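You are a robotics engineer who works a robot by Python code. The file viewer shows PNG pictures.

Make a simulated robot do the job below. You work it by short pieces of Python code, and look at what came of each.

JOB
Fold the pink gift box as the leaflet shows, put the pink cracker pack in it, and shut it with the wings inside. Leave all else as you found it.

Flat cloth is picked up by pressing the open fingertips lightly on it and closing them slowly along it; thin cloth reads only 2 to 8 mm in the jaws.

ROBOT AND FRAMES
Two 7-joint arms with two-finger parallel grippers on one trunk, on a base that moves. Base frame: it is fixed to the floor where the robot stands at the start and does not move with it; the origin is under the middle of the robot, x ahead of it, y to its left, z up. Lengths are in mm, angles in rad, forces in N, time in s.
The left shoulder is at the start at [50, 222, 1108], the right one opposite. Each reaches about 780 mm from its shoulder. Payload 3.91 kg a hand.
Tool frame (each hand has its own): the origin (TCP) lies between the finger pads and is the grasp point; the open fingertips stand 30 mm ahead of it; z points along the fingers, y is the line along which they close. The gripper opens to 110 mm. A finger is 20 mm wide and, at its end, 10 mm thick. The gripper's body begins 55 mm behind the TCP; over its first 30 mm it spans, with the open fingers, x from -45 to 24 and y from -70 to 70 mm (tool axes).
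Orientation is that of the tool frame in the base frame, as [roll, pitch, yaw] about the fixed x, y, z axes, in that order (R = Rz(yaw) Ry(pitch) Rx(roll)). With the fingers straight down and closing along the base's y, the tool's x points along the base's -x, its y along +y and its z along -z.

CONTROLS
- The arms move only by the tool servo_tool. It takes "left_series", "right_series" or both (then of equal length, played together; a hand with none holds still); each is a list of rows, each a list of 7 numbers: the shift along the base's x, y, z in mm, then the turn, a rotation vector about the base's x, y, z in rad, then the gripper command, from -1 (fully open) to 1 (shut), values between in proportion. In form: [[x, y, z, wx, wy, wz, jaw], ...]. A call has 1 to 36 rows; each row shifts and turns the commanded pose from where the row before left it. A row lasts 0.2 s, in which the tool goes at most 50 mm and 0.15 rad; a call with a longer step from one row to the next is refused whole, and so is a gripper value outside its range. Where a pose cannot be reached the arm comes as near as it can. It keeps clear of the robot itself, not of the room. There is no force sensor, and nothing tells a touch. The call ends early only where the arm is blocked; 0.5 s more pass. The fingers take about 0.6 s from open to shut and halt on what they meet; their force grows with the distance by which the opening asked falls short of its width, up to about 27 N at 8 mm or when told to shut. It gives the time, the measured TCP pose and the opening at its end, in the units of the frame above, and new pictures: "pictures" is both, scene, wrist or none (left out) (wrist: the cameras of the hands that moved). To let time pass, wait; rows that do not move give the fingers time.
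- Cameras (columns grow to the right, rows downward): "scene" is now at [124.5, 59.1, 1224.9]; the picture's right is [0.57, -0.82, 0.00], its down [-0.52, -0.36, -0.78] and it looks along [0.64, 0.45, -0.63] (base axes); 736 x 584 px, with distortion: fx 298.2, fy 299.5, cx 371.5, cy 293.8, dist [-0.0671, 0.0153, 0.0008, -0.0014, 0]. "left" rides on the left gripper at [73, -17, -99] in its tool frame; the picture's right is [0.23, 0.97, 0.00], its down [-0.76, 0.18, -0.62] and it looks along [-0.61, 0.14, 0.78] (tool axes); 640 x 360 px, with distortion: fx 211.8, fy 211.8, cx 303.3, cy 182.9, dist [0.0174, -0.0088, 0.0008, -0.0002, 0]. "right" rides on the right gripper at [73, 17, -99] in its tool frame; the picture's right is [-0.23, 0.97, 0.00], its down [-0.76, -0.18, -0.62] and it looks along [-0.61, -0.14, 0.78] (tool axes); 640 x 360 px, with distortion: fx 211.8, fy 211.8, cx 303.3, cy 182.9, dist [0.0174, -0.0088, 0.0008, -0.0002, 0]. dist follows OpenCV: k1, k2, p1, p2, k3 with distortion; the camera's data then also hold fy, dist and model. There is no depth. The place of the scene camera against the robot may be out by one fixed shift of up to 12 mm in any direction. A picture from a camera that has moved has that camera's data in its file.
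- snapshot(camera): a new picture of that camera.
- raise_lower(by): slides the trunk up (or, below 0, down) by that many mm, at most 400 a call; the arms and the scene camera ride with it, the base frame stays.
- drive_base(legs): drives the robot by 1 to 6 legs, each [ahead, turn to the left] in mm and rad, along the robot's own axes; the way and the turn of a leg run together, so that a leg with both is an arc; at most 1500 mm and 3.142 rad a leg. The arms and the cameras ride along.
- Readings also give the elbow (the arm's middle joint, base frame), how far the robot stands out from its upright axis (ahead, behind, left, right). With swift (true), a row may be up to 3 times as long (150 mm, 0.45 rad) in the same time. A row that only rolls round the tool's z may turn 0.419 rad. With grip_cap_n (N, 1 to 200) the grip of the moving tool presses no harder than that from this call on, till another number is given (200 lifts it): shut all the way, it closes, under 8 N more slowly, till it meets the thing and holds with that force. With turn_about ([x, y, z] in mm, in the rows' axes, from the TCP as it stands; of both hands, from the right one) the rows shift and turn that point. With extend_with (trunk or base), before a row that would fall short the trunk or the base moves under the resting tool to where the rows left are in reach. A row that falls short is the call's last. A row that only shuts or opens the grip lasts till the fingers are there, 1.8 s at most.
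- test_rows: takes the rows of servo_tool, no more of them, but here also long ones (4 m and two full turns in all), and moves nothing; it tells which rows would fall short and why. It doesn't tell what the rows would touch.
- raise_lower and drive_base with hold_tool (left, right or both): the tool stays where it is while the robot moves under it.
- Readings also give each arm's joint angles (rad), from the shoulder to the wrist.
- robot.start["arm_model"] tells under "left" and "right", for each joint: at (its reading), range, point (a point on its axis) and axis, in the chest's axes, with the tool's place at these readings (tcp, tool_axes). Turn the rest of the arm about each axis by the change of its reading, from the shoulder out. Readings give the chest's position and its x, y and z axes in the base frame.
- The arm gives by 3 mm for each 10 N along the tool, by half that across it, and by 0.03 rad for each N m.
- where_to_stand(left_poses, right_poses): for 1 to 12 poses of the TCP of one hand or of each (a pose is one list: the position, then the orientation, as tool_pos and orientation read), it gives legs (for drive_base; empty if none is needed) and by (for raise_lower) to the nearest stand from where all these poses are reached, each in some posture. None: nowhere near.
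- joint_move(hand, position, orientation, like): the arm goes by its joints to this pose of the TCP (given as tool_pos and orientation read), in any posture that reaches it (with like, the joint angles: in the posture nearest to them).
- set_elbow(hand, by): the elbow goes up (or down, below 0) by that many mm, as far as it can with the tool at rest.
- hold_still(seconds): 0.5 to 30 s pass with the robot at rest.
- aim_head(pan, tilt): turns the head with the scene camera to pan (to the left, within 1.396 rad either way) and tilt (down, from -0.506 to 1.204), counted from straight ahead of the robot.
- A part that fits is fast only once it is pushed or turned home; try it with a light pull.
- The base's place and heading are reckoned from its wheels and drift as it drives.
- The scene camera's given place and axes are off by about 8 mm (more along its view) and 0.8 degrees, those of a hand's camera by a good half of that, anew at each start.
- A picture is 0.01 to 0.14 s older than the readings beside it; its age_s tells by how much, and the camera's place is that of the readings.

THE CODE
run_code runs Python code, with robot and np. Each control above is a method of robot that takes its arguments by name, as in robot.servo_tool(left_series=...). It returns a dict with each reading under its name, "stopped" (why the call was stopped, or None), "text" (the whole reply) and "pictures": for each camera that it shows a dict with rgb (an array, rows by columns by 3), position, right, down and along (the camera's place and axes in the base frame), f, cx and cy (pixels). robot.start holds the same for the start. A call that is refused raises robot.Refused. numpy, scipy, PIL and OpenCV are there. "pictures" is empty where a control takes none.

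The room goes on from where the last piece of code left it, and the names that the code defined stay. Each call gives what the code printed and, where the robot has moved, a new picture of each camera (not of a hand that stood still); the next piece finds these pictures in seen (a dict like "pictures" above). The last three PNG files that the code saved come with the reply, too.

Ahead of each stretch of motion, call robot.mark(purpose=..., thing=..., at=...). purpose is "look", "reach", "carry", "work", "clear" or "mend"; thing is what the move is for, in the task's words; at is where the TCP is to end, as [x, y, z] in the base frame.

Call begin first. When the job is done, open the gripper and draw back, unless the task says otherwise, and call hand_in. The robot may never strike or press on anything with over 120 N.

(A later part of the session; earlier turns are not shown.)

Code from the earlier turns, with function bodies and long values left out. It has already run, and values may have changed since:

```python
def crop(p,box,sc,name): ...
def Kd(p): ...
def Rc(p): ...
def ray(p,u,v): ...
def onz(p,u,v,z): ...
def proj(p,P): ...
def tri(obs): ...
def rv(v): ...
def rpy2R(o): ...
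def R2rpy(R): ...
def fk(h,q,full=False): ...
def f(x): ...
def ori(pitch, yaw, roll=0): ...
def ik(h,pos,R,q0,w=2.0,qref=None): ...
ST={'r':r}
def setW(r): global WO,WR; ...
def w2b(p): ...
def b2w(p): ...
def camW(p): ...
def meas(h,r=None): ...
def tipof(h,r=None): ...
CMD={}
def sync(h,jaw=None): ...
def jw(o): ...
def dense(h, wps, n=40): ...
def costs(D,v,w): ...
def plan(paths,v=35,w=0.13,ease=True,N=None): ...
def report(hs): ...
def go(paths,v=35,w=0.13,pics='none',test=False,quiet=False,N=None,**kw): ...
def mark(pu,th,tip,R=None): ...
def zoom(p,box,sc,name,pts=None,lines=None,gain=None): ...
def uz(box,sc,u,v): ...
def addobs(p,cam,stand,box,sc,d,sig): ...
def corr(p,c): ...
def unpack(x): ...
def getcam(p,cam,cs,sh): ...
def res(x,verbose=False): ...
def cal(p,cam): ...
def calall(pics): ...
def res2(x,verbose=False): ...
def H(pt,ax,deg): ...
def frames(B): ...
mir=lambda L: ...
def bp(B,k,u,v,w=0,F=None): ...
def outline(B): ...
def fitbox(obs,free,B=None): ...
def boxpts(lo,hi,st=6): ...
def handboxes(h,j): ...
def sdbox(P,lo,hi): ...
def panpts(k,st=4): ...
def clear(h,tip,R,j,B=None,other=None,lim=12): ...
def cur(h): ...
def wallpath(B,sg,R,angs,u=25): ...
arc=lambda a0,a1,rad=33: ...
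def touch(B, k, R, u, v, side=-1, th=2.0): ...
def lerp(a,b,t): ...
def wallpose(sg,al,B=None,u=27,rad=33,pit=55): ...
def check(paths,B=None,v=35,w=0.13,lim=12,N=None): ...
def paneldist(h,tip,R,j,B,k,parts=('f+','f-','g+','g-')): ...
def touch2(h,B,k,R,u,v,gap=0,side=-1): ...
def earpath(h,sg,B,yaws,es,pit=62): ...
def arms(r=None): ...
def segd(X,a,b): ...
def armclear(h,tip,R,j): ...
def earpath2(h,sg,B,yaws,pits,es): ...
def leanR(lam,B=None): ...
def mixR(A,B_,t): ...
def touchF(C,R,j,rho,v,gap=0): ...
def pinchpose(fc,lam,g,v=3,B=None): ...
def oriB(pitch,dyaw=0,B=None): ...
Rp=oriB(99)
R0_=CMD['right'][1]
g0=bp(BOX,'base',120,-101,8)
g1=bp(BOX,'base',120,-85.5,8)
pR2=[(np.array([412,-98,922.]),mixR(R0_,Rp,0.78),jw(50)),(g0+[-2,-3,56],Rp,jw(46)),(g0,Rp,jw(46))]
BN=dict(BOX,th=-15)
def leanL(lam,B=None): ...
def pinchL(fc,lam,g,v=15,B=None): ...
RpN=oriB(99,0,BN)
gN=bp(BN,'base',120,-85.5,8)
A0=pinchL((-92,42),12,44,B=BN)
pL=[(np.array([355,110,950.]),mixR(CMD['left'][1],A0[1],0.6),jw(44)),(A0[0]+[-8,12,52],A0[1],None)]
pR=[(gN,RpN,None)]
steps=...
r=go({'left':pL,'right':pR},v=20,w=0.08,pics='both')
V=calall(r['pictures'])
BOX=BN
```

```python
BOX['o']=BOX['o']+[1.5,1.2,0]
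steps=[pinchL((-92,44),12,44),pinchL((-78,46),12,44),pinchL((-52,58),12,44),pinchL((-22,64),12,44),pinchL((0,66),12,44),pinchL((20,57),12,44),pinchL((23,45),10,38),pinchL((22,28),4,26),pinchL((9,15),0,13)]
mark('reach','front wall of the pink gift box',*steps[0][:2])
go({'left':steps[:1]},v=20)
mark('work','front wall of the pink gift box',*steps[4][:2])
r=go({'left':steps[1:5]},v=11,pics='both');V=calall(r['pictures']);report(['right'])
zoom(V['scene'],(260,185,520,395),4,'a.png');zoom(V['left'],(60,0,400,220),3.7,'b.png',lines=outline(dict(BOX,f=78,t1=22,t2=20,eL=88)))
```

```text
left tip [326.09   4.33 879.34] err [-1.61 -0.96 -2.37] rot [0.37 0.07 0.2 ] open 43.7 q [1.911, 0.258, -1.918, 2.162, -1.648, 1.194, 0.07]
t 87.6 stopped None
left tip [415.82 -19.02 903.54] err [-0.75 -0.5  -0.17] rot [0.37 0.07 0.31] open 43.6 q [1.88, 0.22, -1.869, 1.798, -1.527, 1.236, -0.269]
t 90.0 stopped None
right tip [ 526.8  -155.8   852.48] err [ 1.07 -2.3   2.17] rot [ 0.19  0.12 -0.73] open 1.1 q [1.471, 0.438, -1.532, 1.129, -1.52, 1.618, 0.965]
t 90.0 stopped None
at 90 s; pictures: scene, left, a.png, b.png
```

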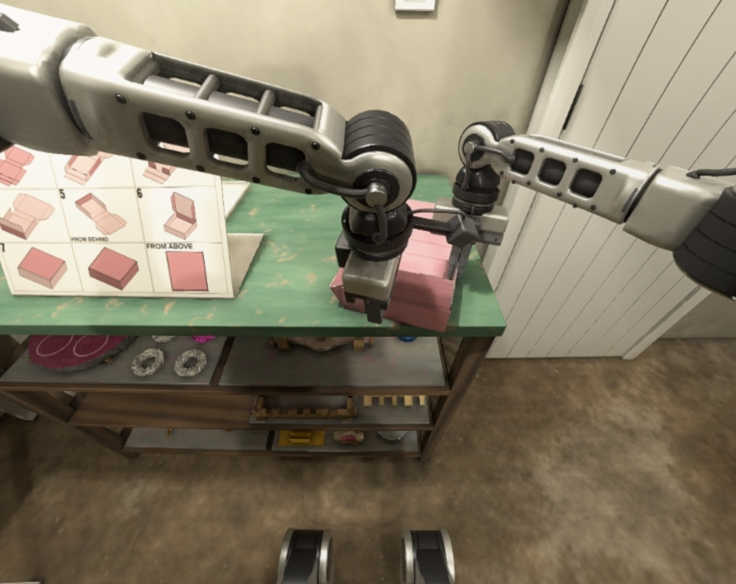

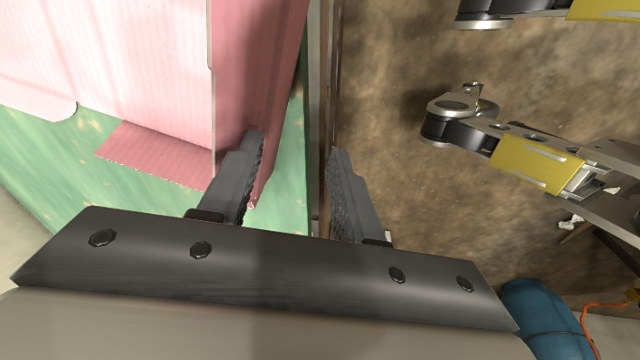

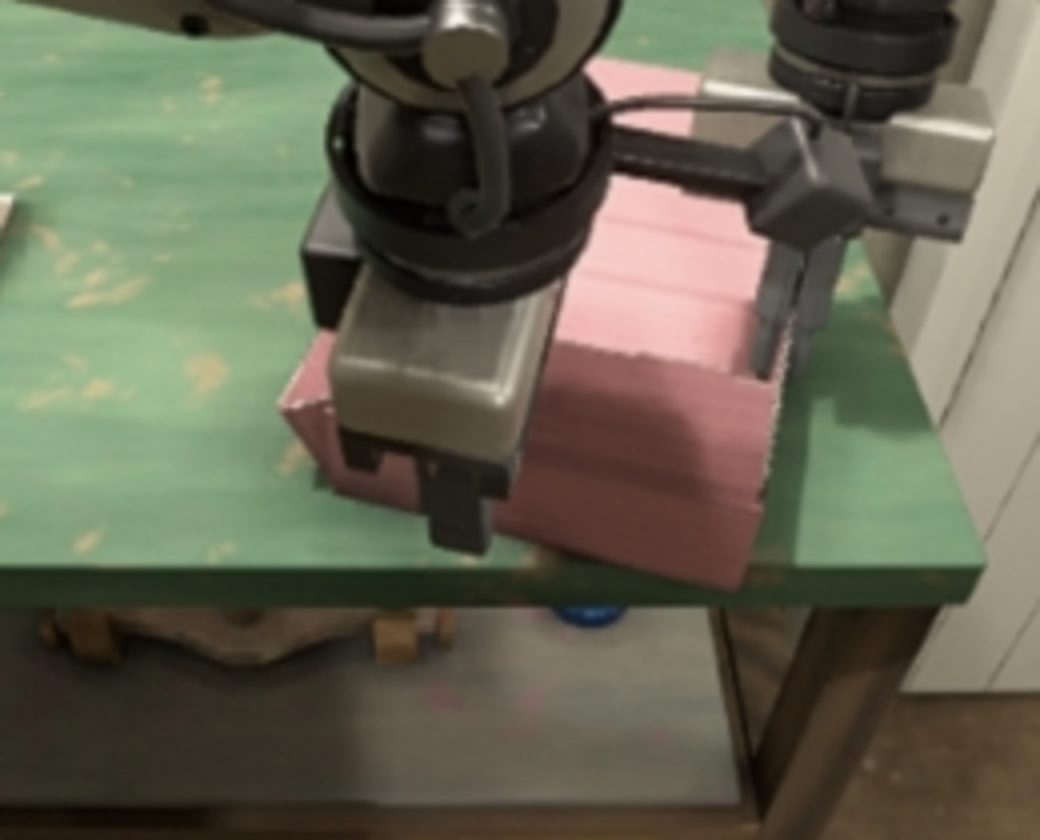

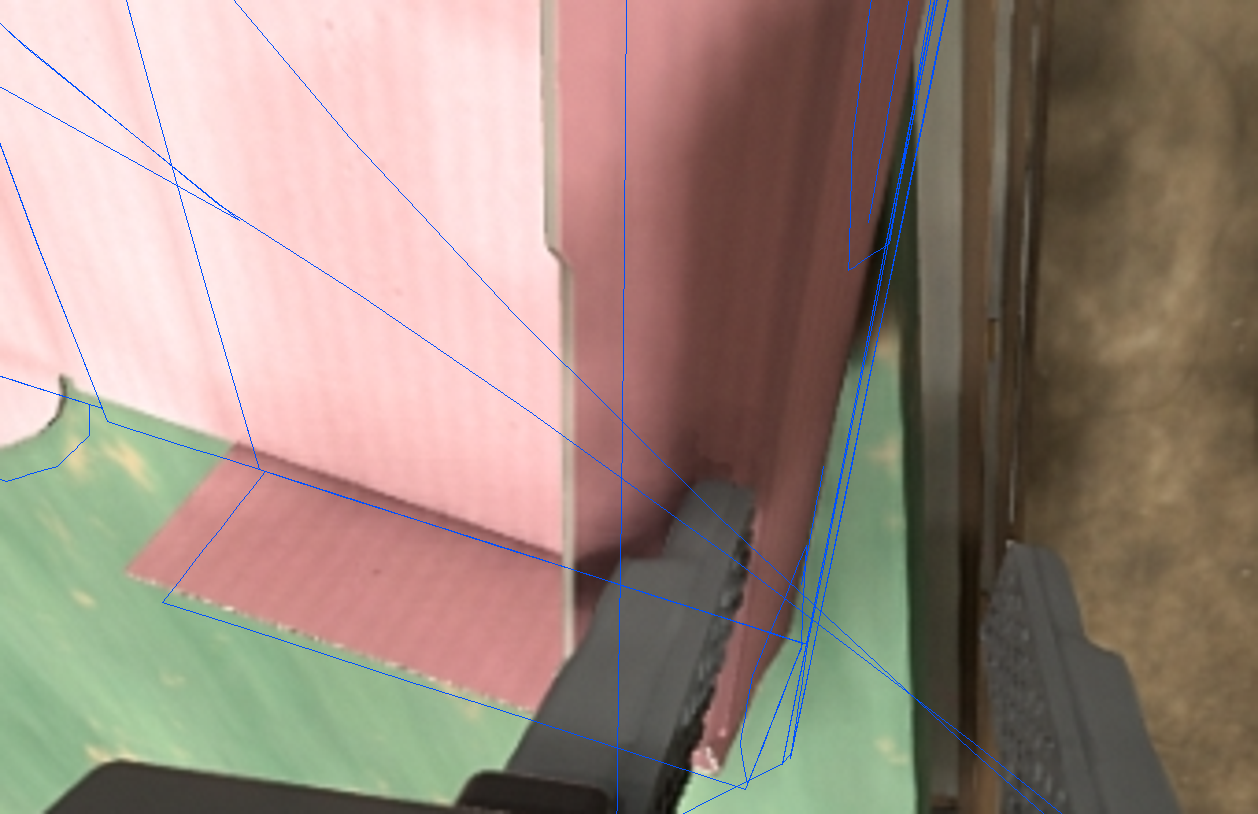

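```python
ob=[(V['left'],(60,0),3.7,dict(bBL=(236,442),sLB=(127,571),lFL=(63,376),tLi=(560,255),sLF=(708,772))),
(V['scene'],(260,185),4,dict(cR=(742,588),fTR=(760,504),fR=(779,382),sLF=(282,408),cL=(337,490),tRi=(640,354)))]
B7=dict(BOX,f=90,t1=12,t2=12,eL=90);
def fit2(ob,free,B):
    return fitbox(ob,free,B)
B7=fitbox(ob,['x','y','z','th','rx','ry','sL','f','t1'],B7)
zoom(V['scene'],(260,185,520,395),4,'a.png',lines=outline(B7))
print(clear('left',tipof('left'),meas('left')[1],jw(44),B7))
```

```text
{'x': 440.1, 'y': -42.5, 'z': 839.3, 'th': -16.2, 'rx': 1.6, 'ry': 0.4, 'sL': 59.4, 'f': 94.7, 't1': 89.4} res [-0.   0.2  0.2  0.1 -0.1 -0.5 -4.9 46.2  1.5 -0.5  0.2 -0.1  2.5 -0.3 -4.5 12.8  0.2 -0.5  0.8 -0.7 -0.2 12.5]
{}
at 90 s; pictures: a.png
```

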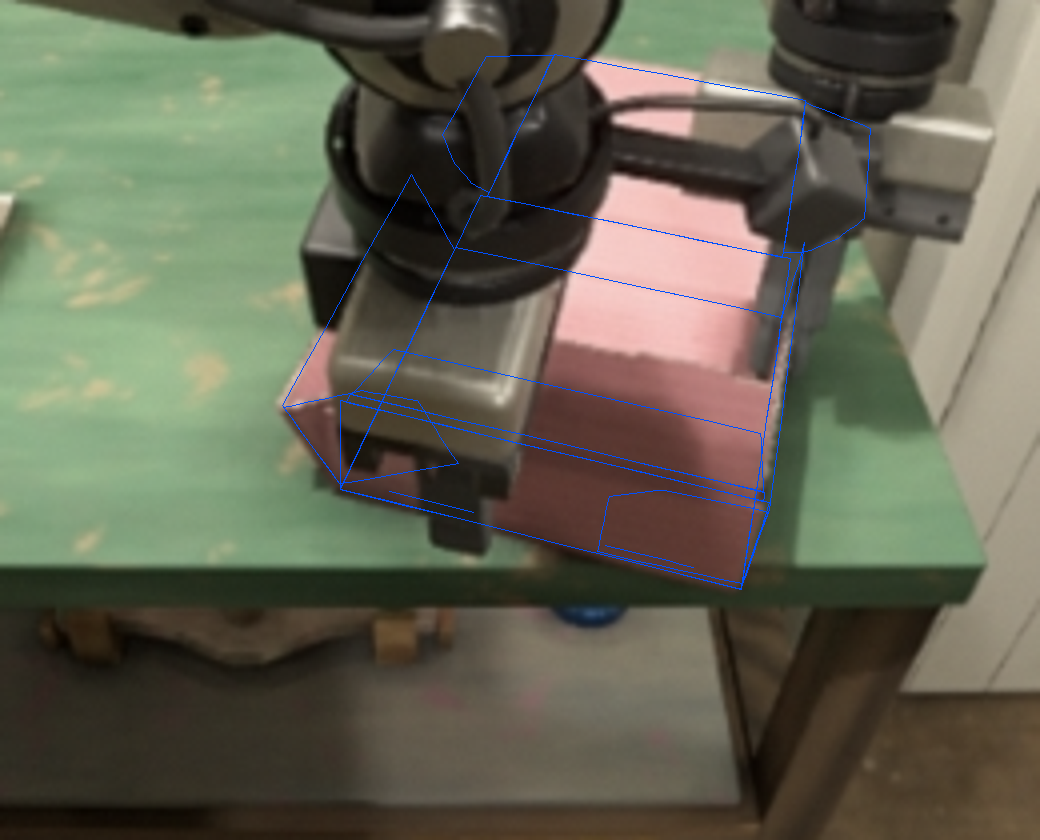

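```python
_frames=frames
def frames(B):
    if B.get('ps') is not None: B=dict(B,t1=B['ps']/2,t2=B['ps']/2)
    return _frames(B)
B7=dict(BOX,f=90,ps=30,eL=90);B7['o']=np.array([440,-42.5,842.3]);B7['th']=-16.2
B7=fitbox(ob,['x','y','th','rx','sL','f','ps'],B7)
zoom(V['scene'],(260,185,520,395),4,'a.png',lines=outline(B7))
print(clear('left',tipof('left'),meas('left')[1],jw(44),B7))
```

```text
{'x': 437.6, 'y': -42.1, 'th': -16.6, 'rx': -0.2, 'sL': 62.0, 'f': 92.7, 'ps': 103.6} res [ 0.2  0.2 -0.2  0.2 -0.8 -0.8 -2.6 51.3  3.4  0.1  0.9 -0.7  2.1 -0.5 -4.1 11.3  0.1  0.3  0.5  0.1 -0.6 11.5]
{}
at 90 s; pictures: a.png
```

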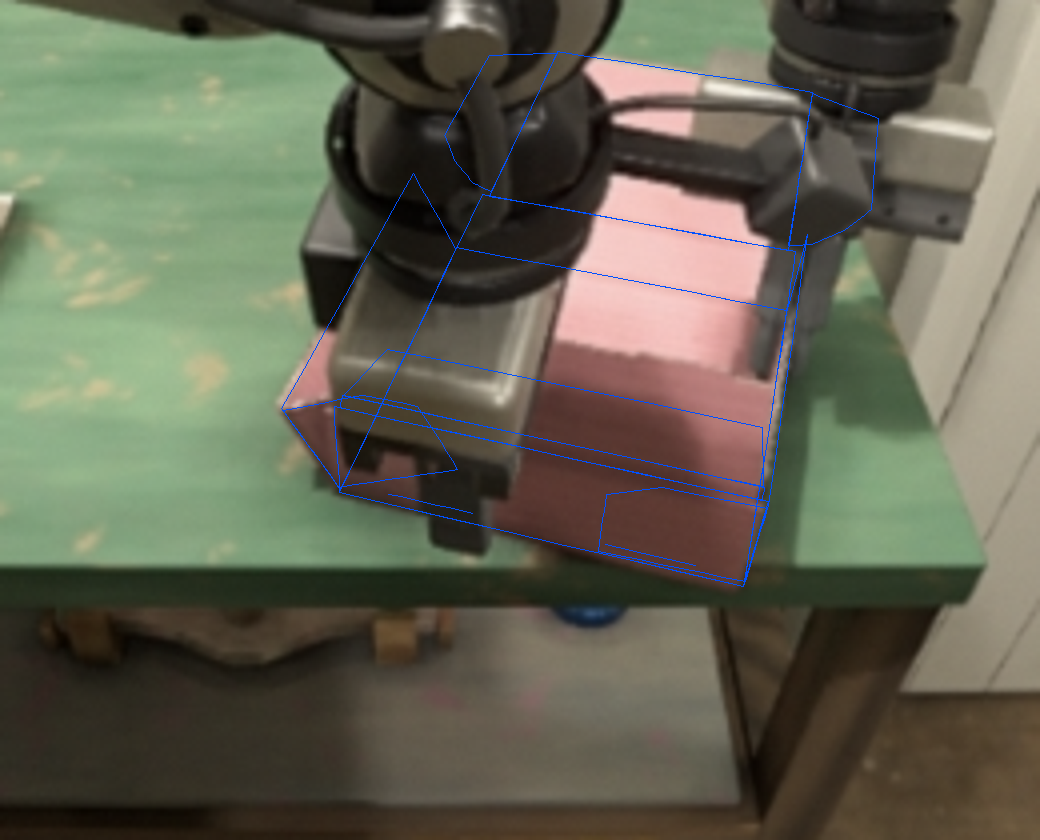

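```python
ob[0][3]['tRi']=ob[0][3].pop('tLi')
B7=fitbox(ob,['x','y','th','rx','sL','f','ps'],dict(B7,ps=30))
zoom(V['scene'],(260,185,520,395),4,'a.png',lines=outline(B7))
print(clear('left',tipof('left'),meas('left')[1],jw(44),B7))
```

```text
{'x': 437.4, 'y': -42.0, 'th': -16.5, 'rx': 0.1, 'sL': 62.0, 'f': 83.7, 'ps': 32.7} res [ 0.1  0.5 -0.5  0.5 -1.  -0.5  3.4  0.4 -0.5  1.   0.8 -0.4  1.6  3.8  1.   0.8  0.1  0.2  0.4  0.  -0.1 -0.3]
{'f-:t1': 11.4, 'f-:t2': -3.1, 'g-:t2': 5.9}
at 90 s; pictures: a.png
```

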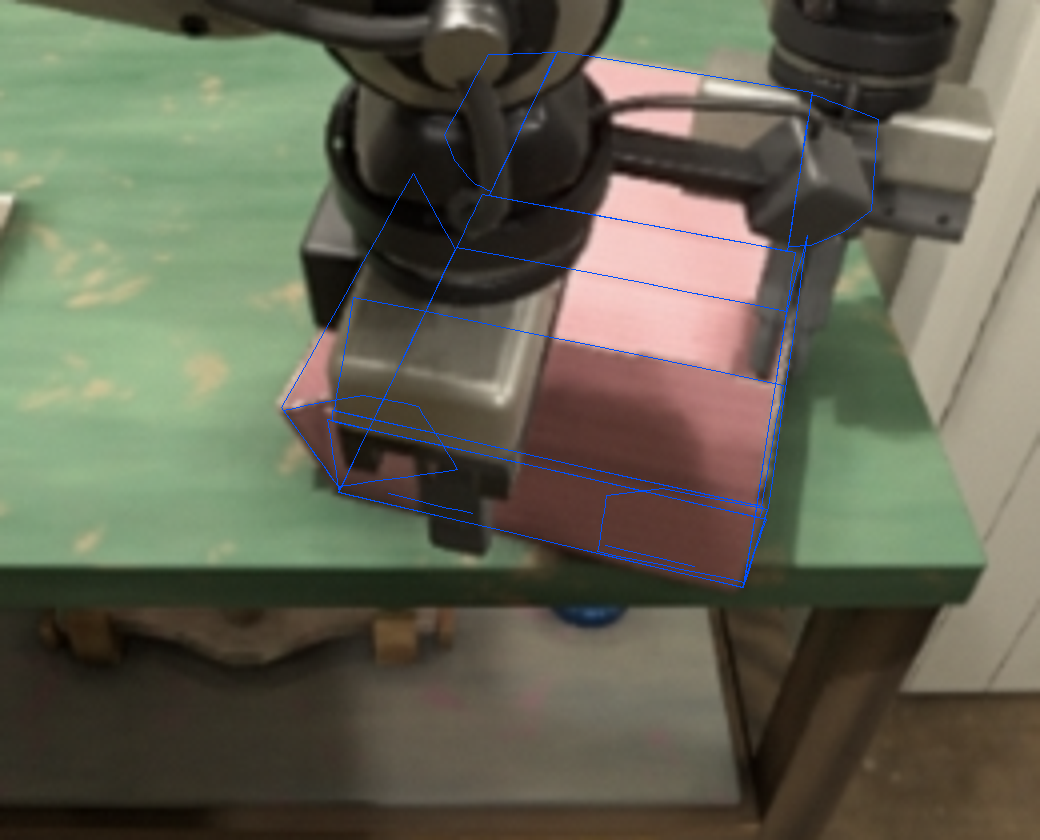

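```python
BOX=dict(B7,rx=0);BOX['o']=BOX['o']+[-1.5,0.5,0];BOX['th']=-16.2
st=[pinchL((11,67),12,44),pinchL((18,62),12,44),pinchL((22,55),12,43),pinchL((23,46),10,38)]
mark('work','inner front wall of the pink gift box',*st[-1][:2])
r=go({'left':st},v=7,pics='both');V=calall(r['pictures']);report(['right'])
zoom(V['scene'],(310,220,490,360),6,'a.png');zoom(V['left'],(60,0,400,220),3.7,'b.png')
```

```text
left tip [443.23 -28.74 886.07] err [-1.03 -0.43  1.06] rot [-0.09 -0.1  -0.15] open 37.8 q [1.813, 0.173, -1.876, 1.639, -1.51, 1.225, -0.408]
t 92.2 stopped None
right tip [ 526.79 -153.84  852.17] err [ 1.03 -0.22  1.87] rot [-0.02  0.06 -0.36] open 1.1 q [1.471, 0.436, -1.532, 1.133, -1.52, 1.62, 0.965]
t 92.2 stopped None
at 92 s; pictures: scene, left, a.png, b.png
```

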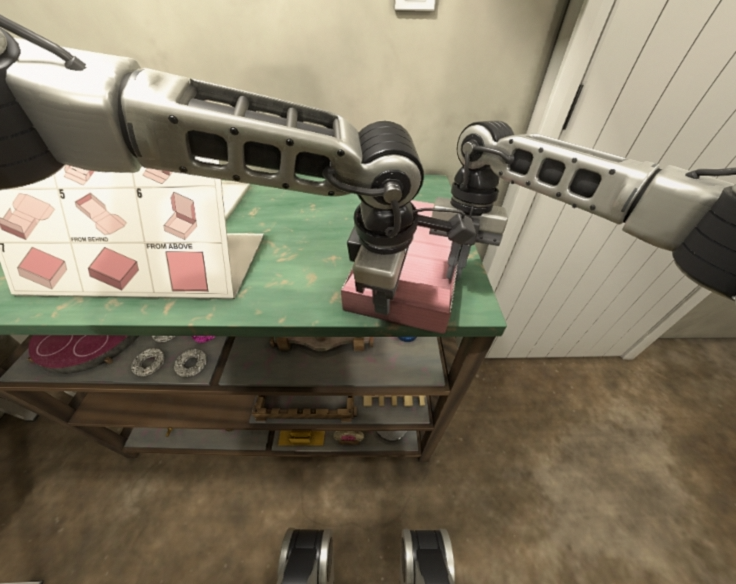

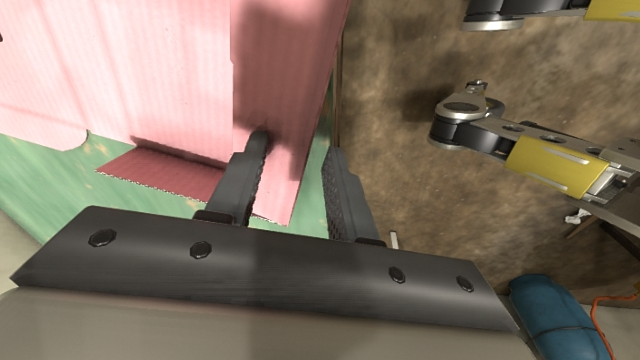

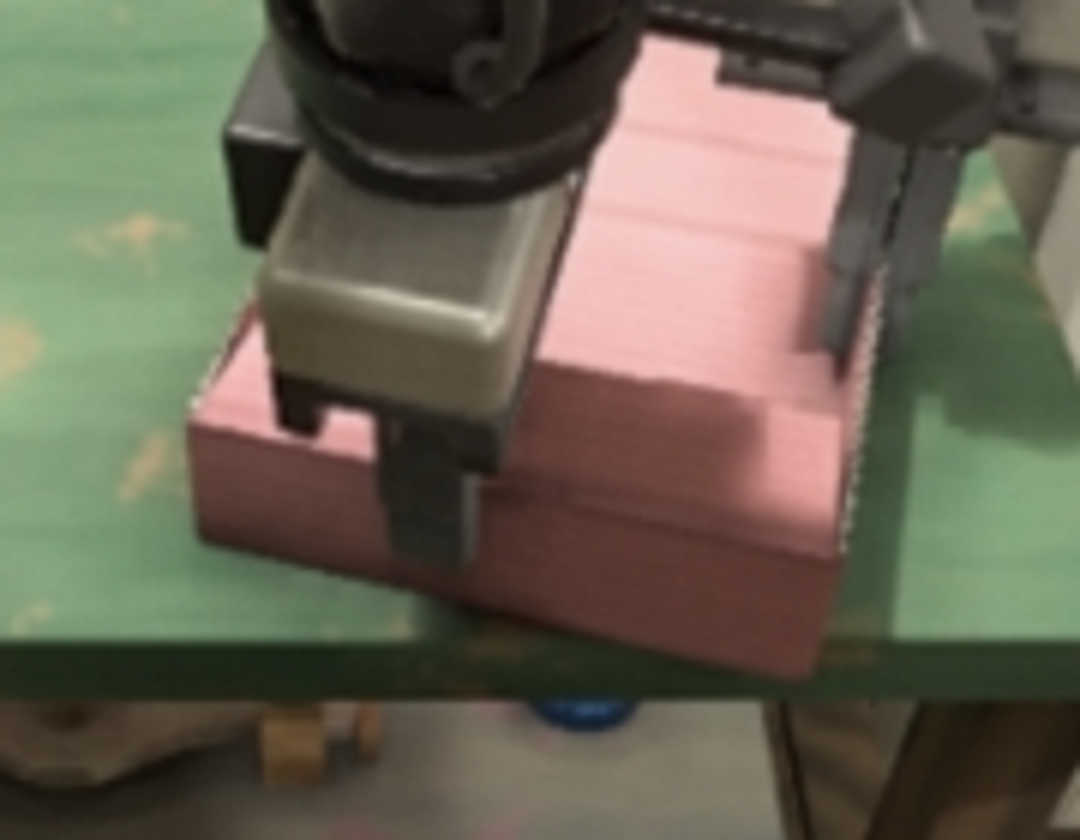

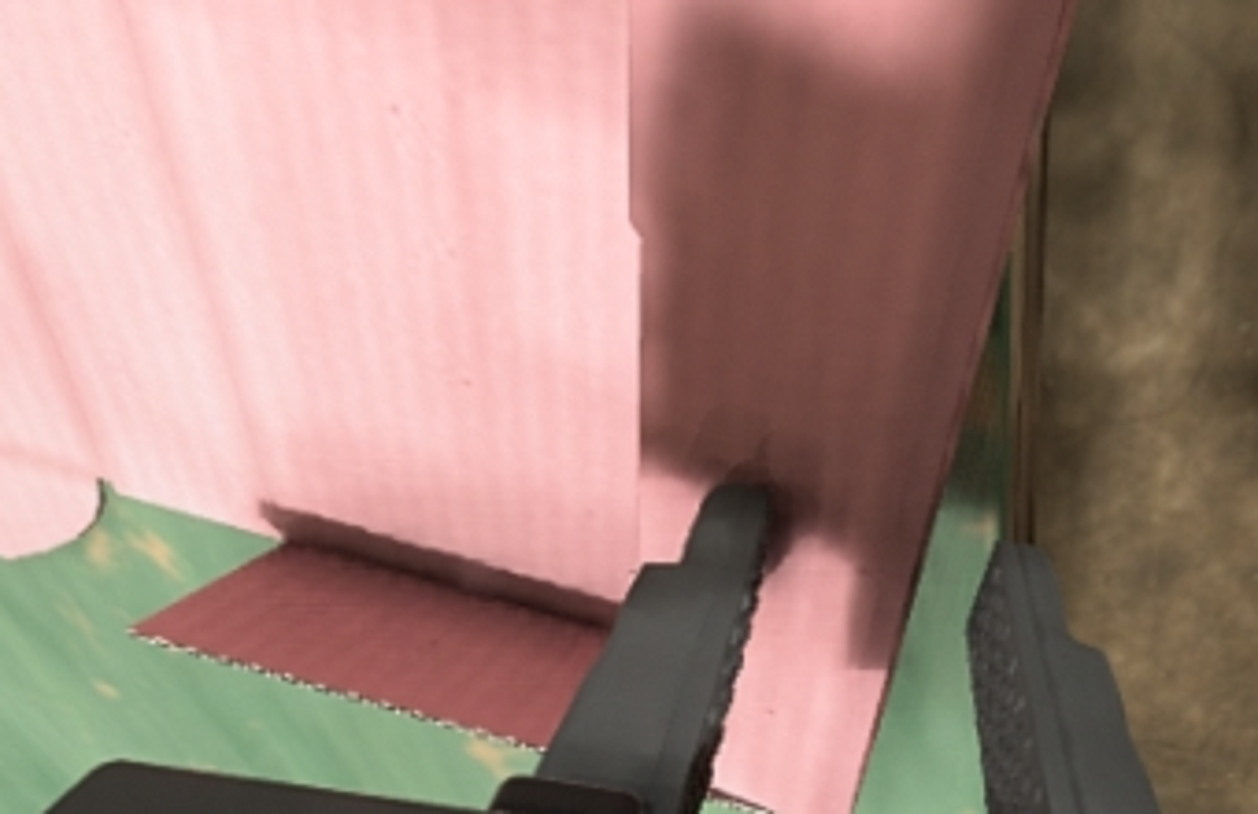

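```python
ob=[(V['left'],(60,0),3.7,dict(bBL=(283,541),sLB=(131,631),lFL=(102,479),tRi=(636,228))),
(V['scene'],(310,220),6,dict(cR=(808,682),fTR=(838,556),fR=(842,417),sLF=(193,410),fTL=(189,424),cL=(197,540),tRi=(655,380)))]
B8=fitbox(ob,['x','y','th','sL','f','ps'],dict(BOX,ps=110,sL=88))
zoom(V['scene'],(310,220,490,360),6,'a.png',lines=outline(B8))
print(clear('left',tipof('left'),meas('left')[1],jw(38),B8))
```

```text
{'x': 435.5, 'y': -40.5, 'th': -15.8, 'sL': 89.8, 'f': 93.8, 'ps': 96.6} res [ 2.1 -0.4  0.6 -0.3 -0.3 -0.8  0.4  3.2  1.  -1.8  1.9 -2.  -0.  -0.1 -0.1  0.6  1.  -3.2  0.8 -1.1 -0.3 -0.6]
{'f-:t2': -2.1}
at 92 s; pictures: a.png
```

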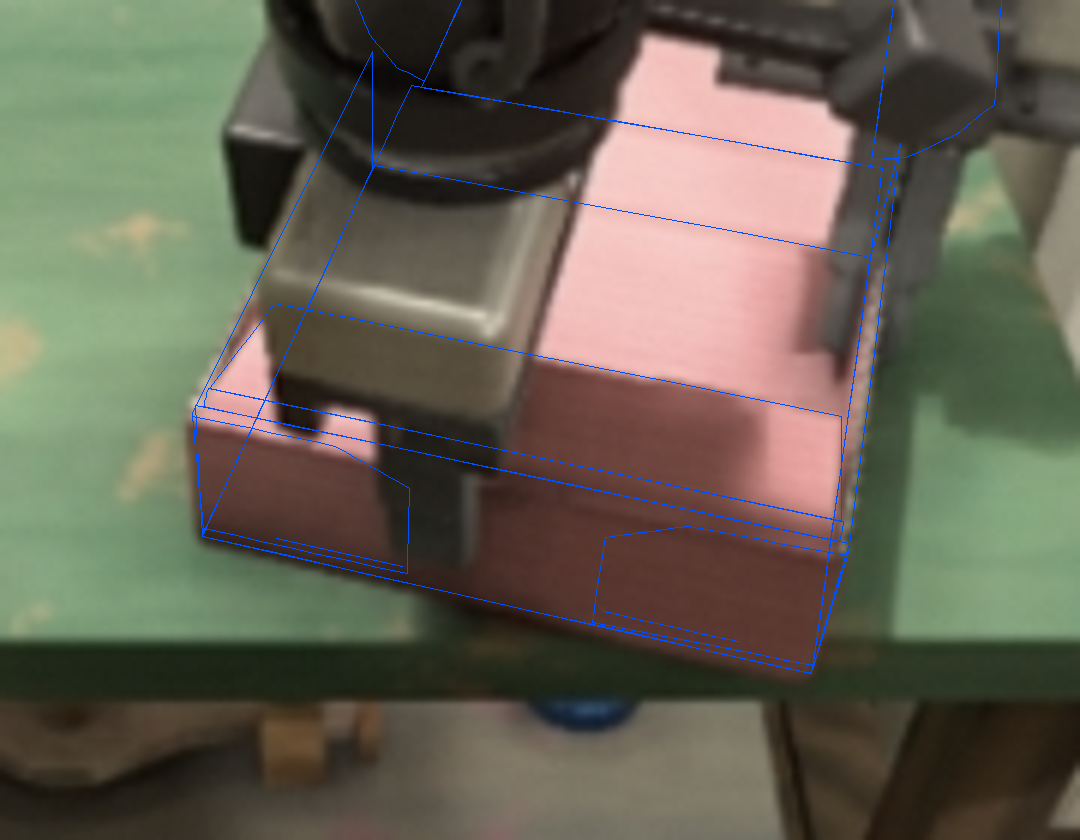

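```python
BOX=dict(B8,f=90);BOX['o']=np.array([435.2,-40.2,842.3])
st=[pinchL((24,38),8,33),pinchL((23,31),6,29)]
mark('work','inner front wall of the pink gift box',*st[-1][:2])
r=go({'left':st},v=5,pics='both');V=calall(r['pictures']);report(['right'])
zoom(V['scene'],(310,220,490,360),6,'a.png');zoom(V['left'],(60,0,400,220),3.7,'b.png')
```

```text
left tip [448.27 -30.09 885.11] err [ 0.27 -1.95 13.28] rot [-0.01 -0.88 -0.36] open 28.5 q [1.791, 0.147, -1.862, 1.552, -1.452, 1.269, -0.476]
t 93.1 stopped None
right tip [ 526.61 -153.75  852.07] err [ 0.84 -0.16  1.77] rot [ 0.05  0.04 -0.37] open 1.2 q [1.47, 0.435, -1.532, 1.124, -1.52, 1.616, 0.96]
t 93.1 stopped None
at 93 s; pictures: scene, left, a.png, b.png
```

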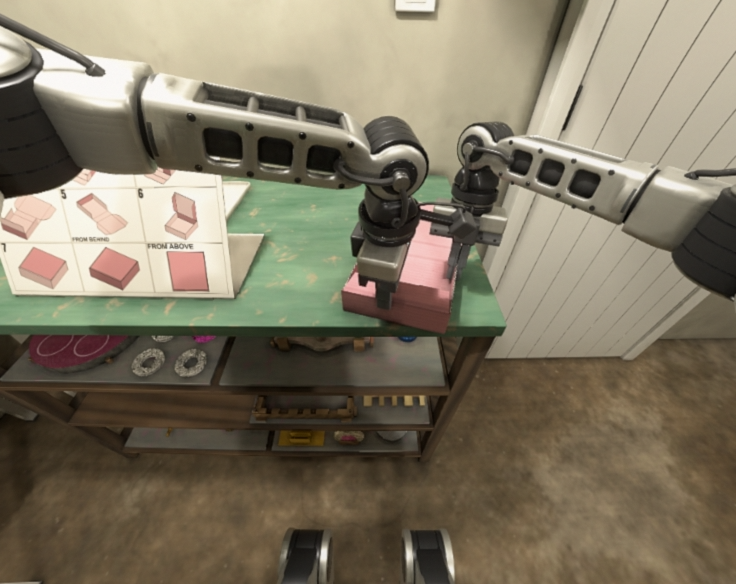

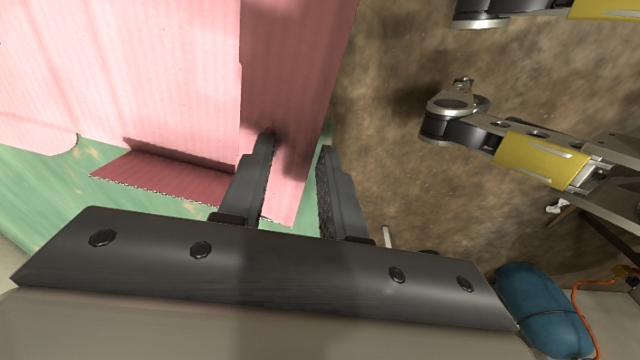

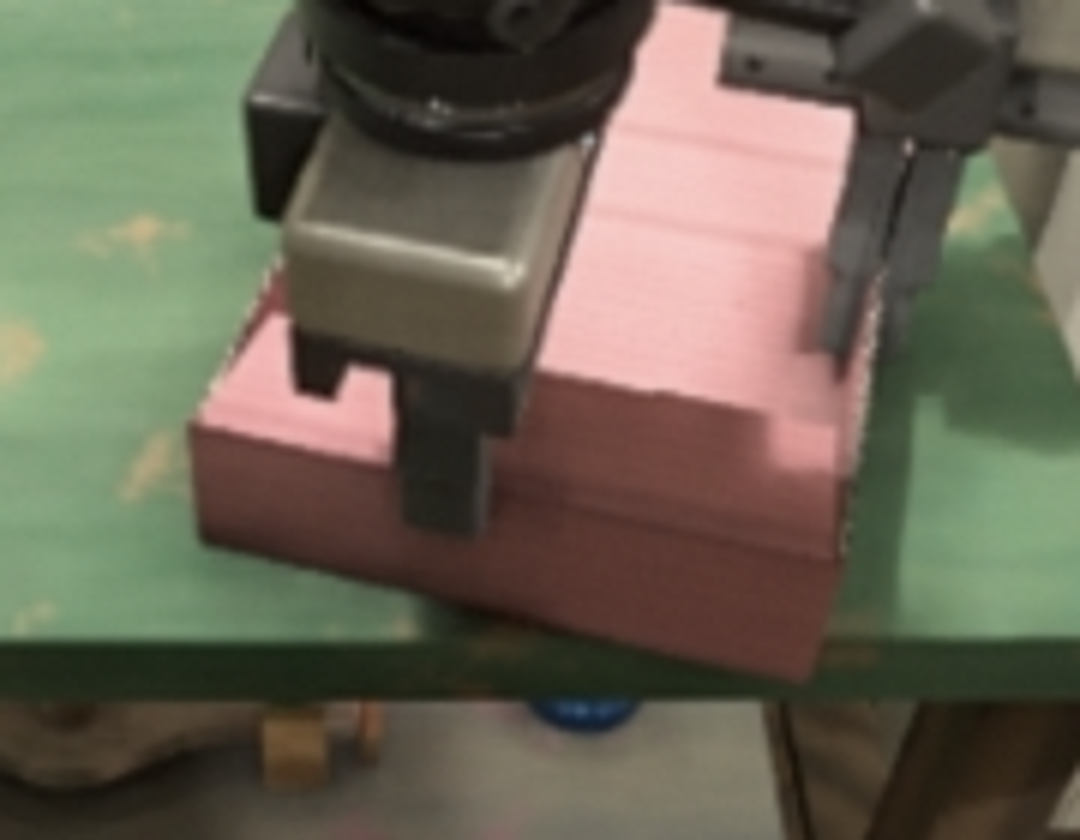

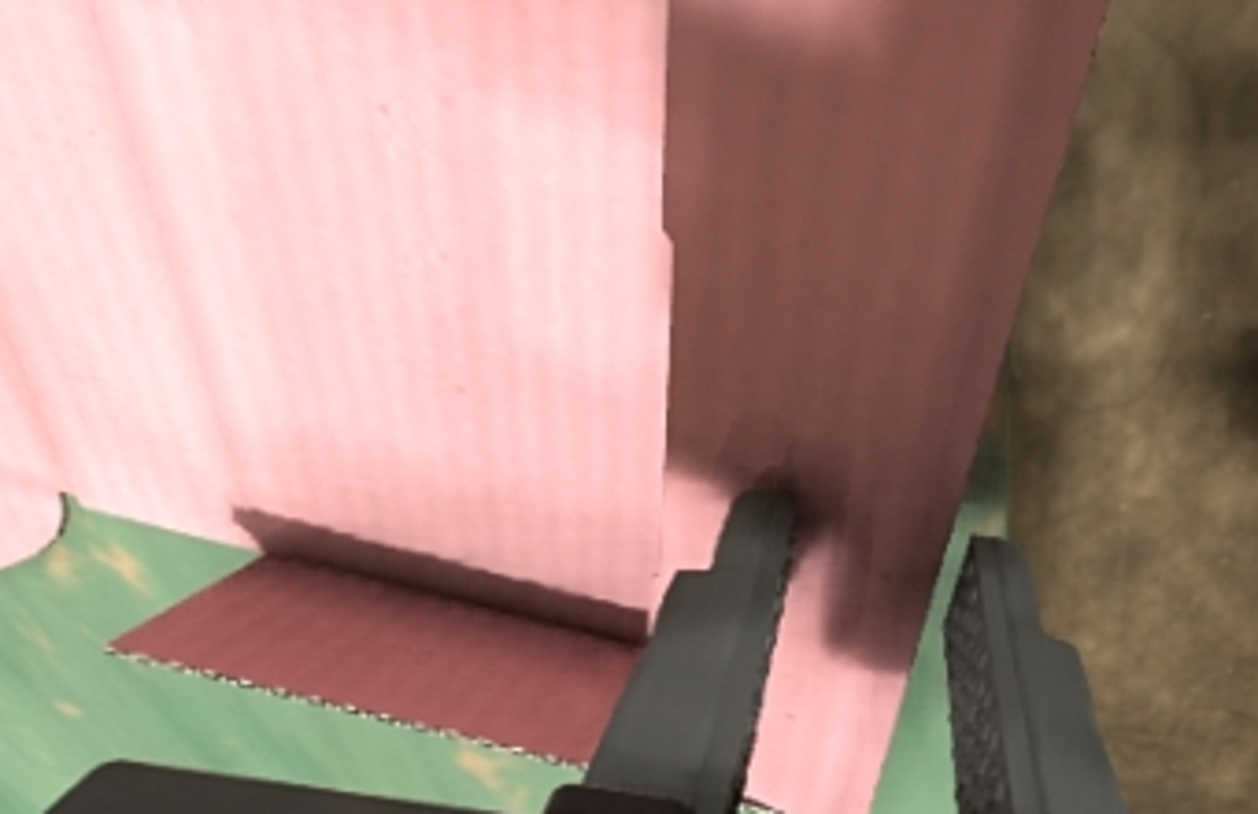

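```python
def diagL(ic,beta,lam,g,B=None):
    B=B or BOX;R=rv([0,0,-np.radians(beta)])@leanL(lam,B);far=R[:,1]*np.sign(R[2,1] if lam>0.1 else R[0,1])
    return (bp(B,'base',*ic)-far*g/2,R,jw(g))
mark('mend','inner front wall of the pink gift box',*diagL((23,15,52),0,8,32)[:2])
r=go({'left':[diagL((23,15,52),0,8,32)]},v=6,pics='both');V=calall(r['pictures'])
st=[diagL((24,38,53),22,16,40),diagL((24,60,53),45,26,49),diagL((24,60,53),45,26,38.3)]
for p,R,j in st: print(p,clear('left',p,R,j,dict(BOX,ps=90,sL=84),cur('right'),6),armclear('left',p,R,j))
go({'left':st},v=8,w=0.1,test=True)
zoom(V['scene'],(310,220,490,360),6,'a.png',lines=outline(dict(BOX,ps=90)));zoom(V['left'],(60,0,400,240),3.5,'b.png')
```

```text
left tip [446.2  -28.78 891.1 ] err [-0.06 -1.13 -0.98] rot [ 0.13 -0.16 -0.07] open 31.3 q [1.836, 0.159, -1.88, 1.593, -1.44, 1.246, -0.45]
t 94.8 stopped None
[453.46   1.61 889.79] {'f+:f': 5.4, 'f-:t2': -0.9} 119
[463.91  30.21 884.56] {'f-:t2': -0.6} 161
[466.26  26.01 886.91] {'f+:sL': -3.1, 'f+:eL': -3.0, 'f+:f': -1.7, 'f+:t1': 5.3, 'f-:t2': -0.6} 156
11 every row is in reach
at 95 s; pictures: scene, left, a.png, b.png
```

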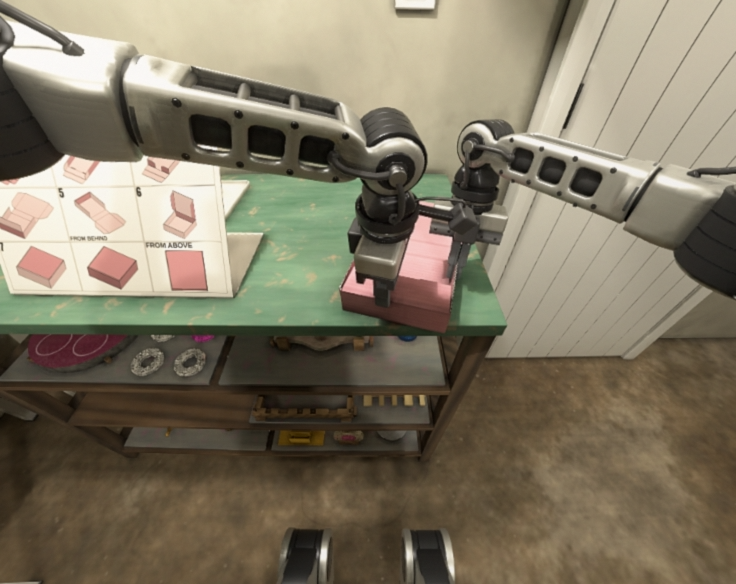

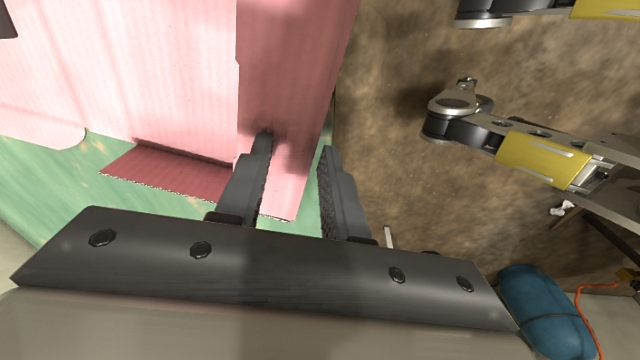

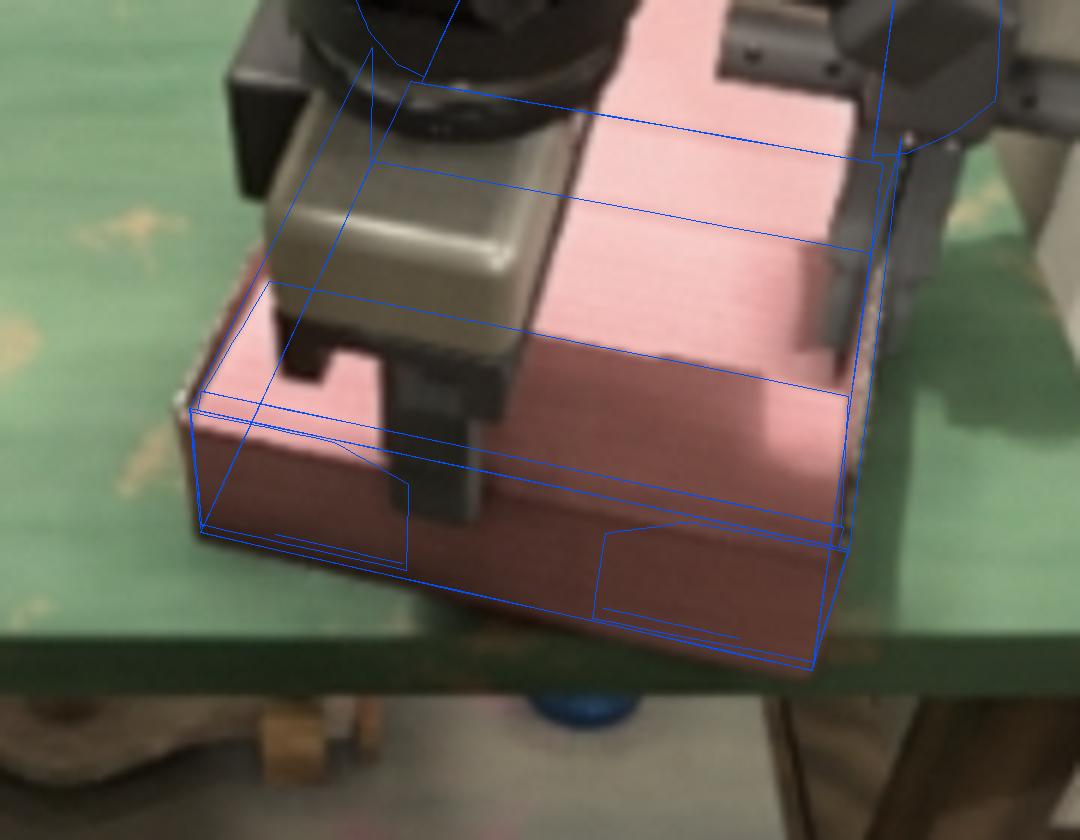

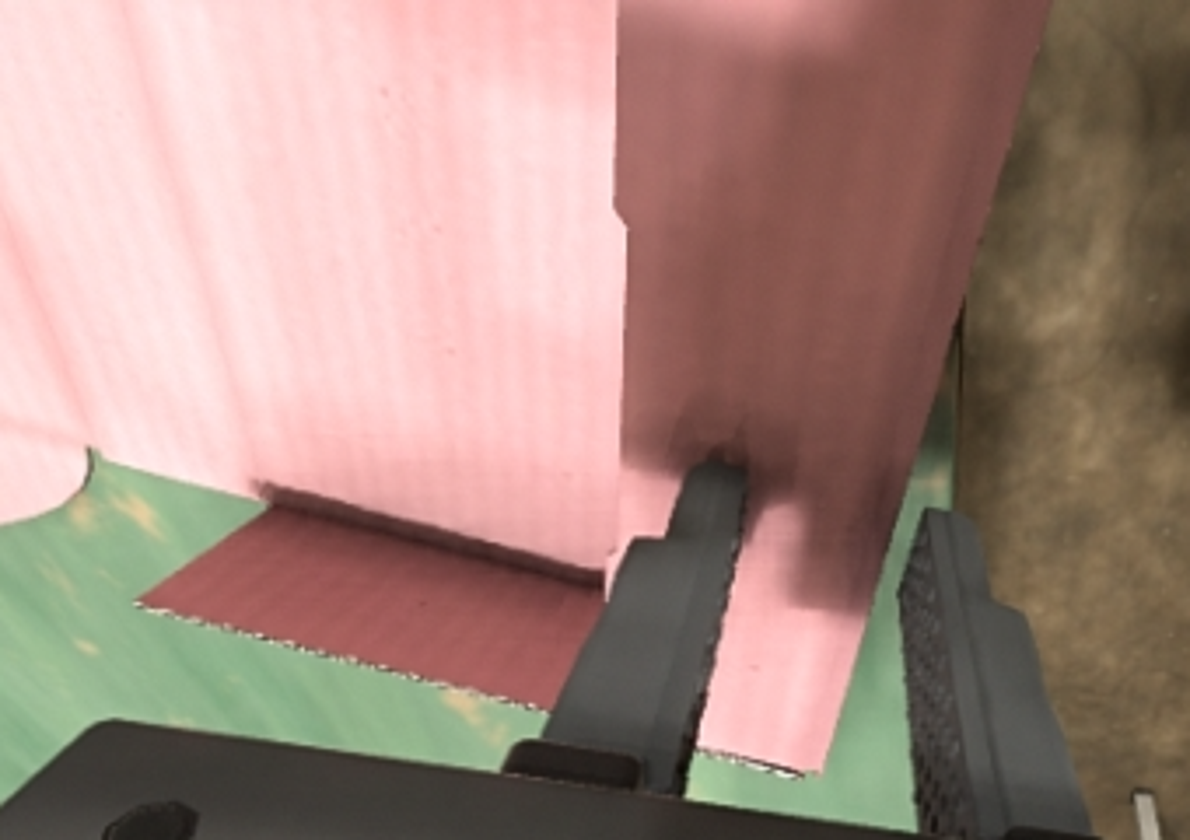

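```python
mark('mend','left front corner of the pink gift box',*st[-1][:2])
r=go({'left':st[:2]},v=10,w=0.12,pics='both');V=calall(r['pictures']);report(['right'])
zoom(V['scene'],(300,220,480,360),6,'a.png',lines=outline(dict(BOX,ps=90)));zoom(V['left'],(150,0,490,240),3.5,'b.png')
```

```text
left tip [463.74  29.61 883.09] err [-0.37 -0.59 -1.52] rot [ 0.03 -0.51 -0.22] open 48.8 q [1.737, 0.599, -1.864, 1.862, -1.6, 0.895, -1.354]
t 97.0 stopped None
right tip [ 526.46 -153.2   852.17] err [0.69 0.4  1.87] rot [ 0.05  0.04 -0.31] open 1.1 q [1.475, 0.438, -1.531, 1.136, -1.517, 1.621, 0.967]
t 97.0 stopped None
at 97 s; pictures: scene, left, a.png, b.png
```

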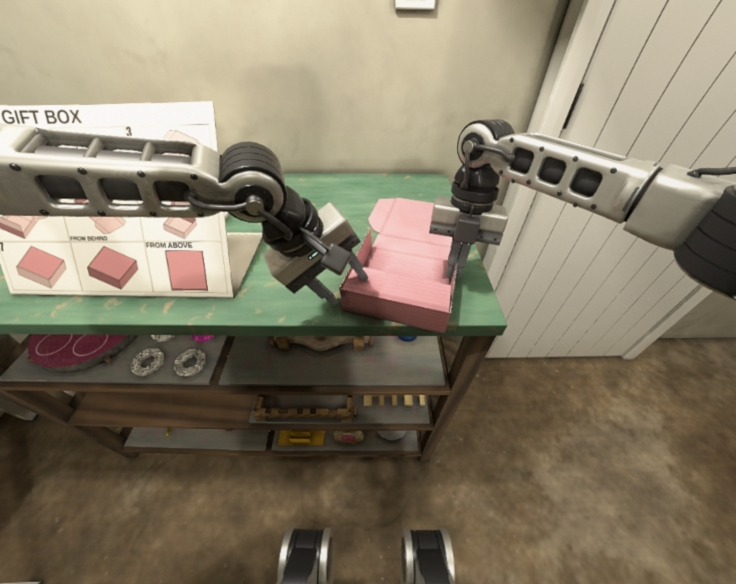

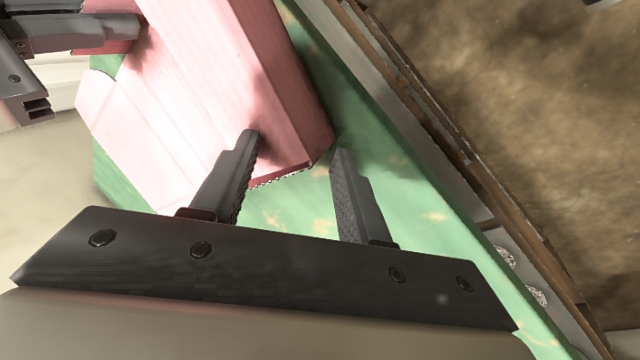

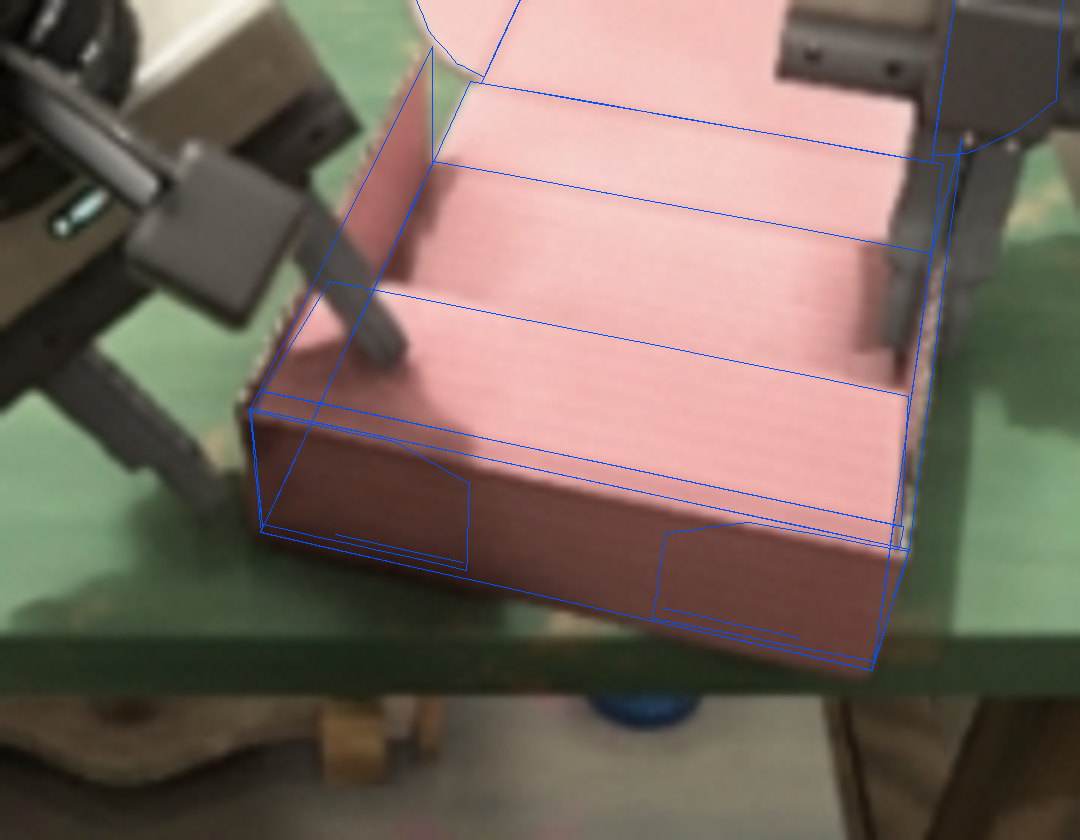

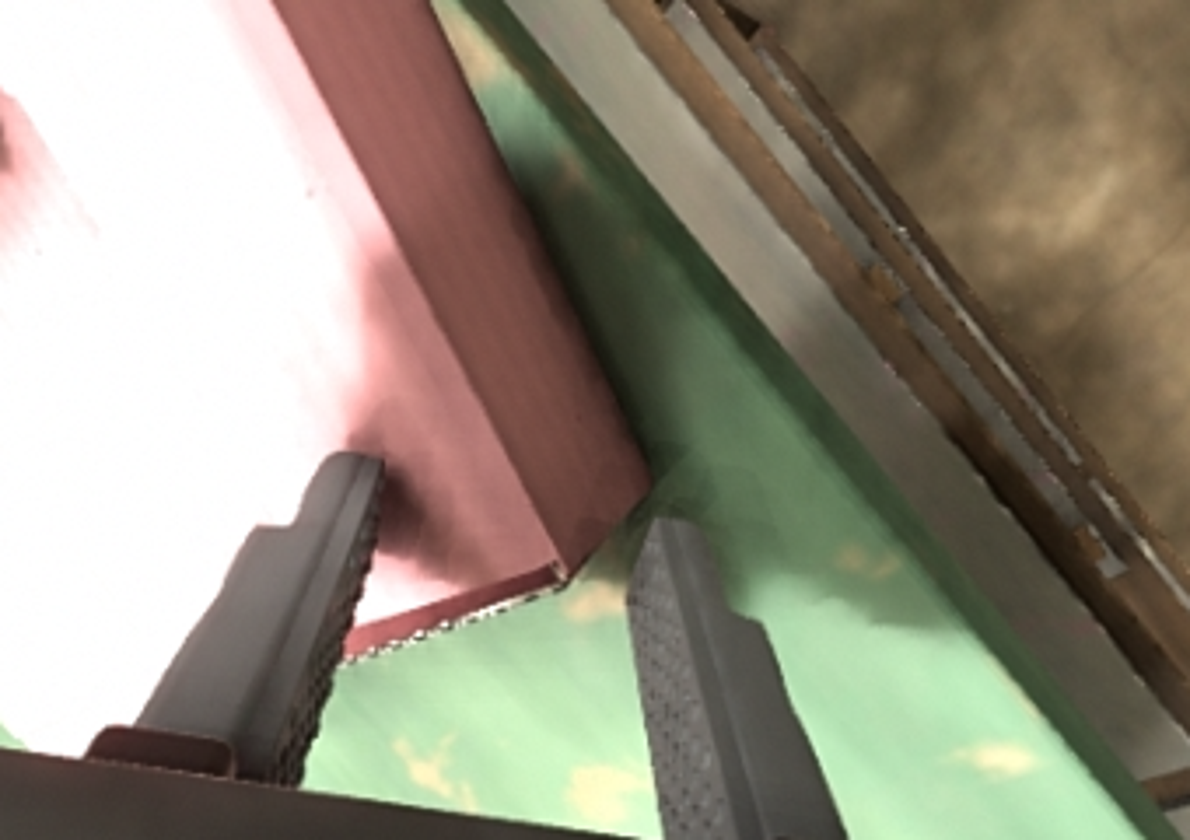

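```python
r=go({'left':[diagL((24,60,54),45,26,36.5)]},v=2.5)
r=robot.servo_tool(left_series=[[0,0,0,0,0,0,CMD['left'][2]]]*2,pictures='both');ST['r']=r;report(['left','right']);V=calall(r['pictures'])
zoom(V['scene'],(300,220,480,360),6,'a.png',lines=outline(dict(BOX,ps=90)));zoom(V['left'],(220,80,380,220),7,'b.png',gain=(0,230))
```

```text
left tip [465.27  25.99 885.26] err [-1.51  0.43 -2.96] rot [ 0.51 -0.18  0.18] open 37.3 q [1.742, 0.579, -1.859, 1.847, -1.588, 0.911, -1.347]
t 98.3 stopped None
left tip [465.36  25.96 885.16] err [-1.41  0.4  -3.06] rot [ 0.51 -0.18  0.18] open 37.4 q [1.74, 0.578, -1.859, 1.847, -1.588, 0.911, -1.349]
right tip [ 526.92 -154.88  851.87] err [ 1.17 -1.19  1.57] rot [-0.13  0.09 -0.29] open 1.4 q [1.475, 0.438, -1.532, 1.133, -1.518, 1.623, 0.962]
t 98.7 stopped None
at 99 s; pictures: scene, left, a.png, b.png
```

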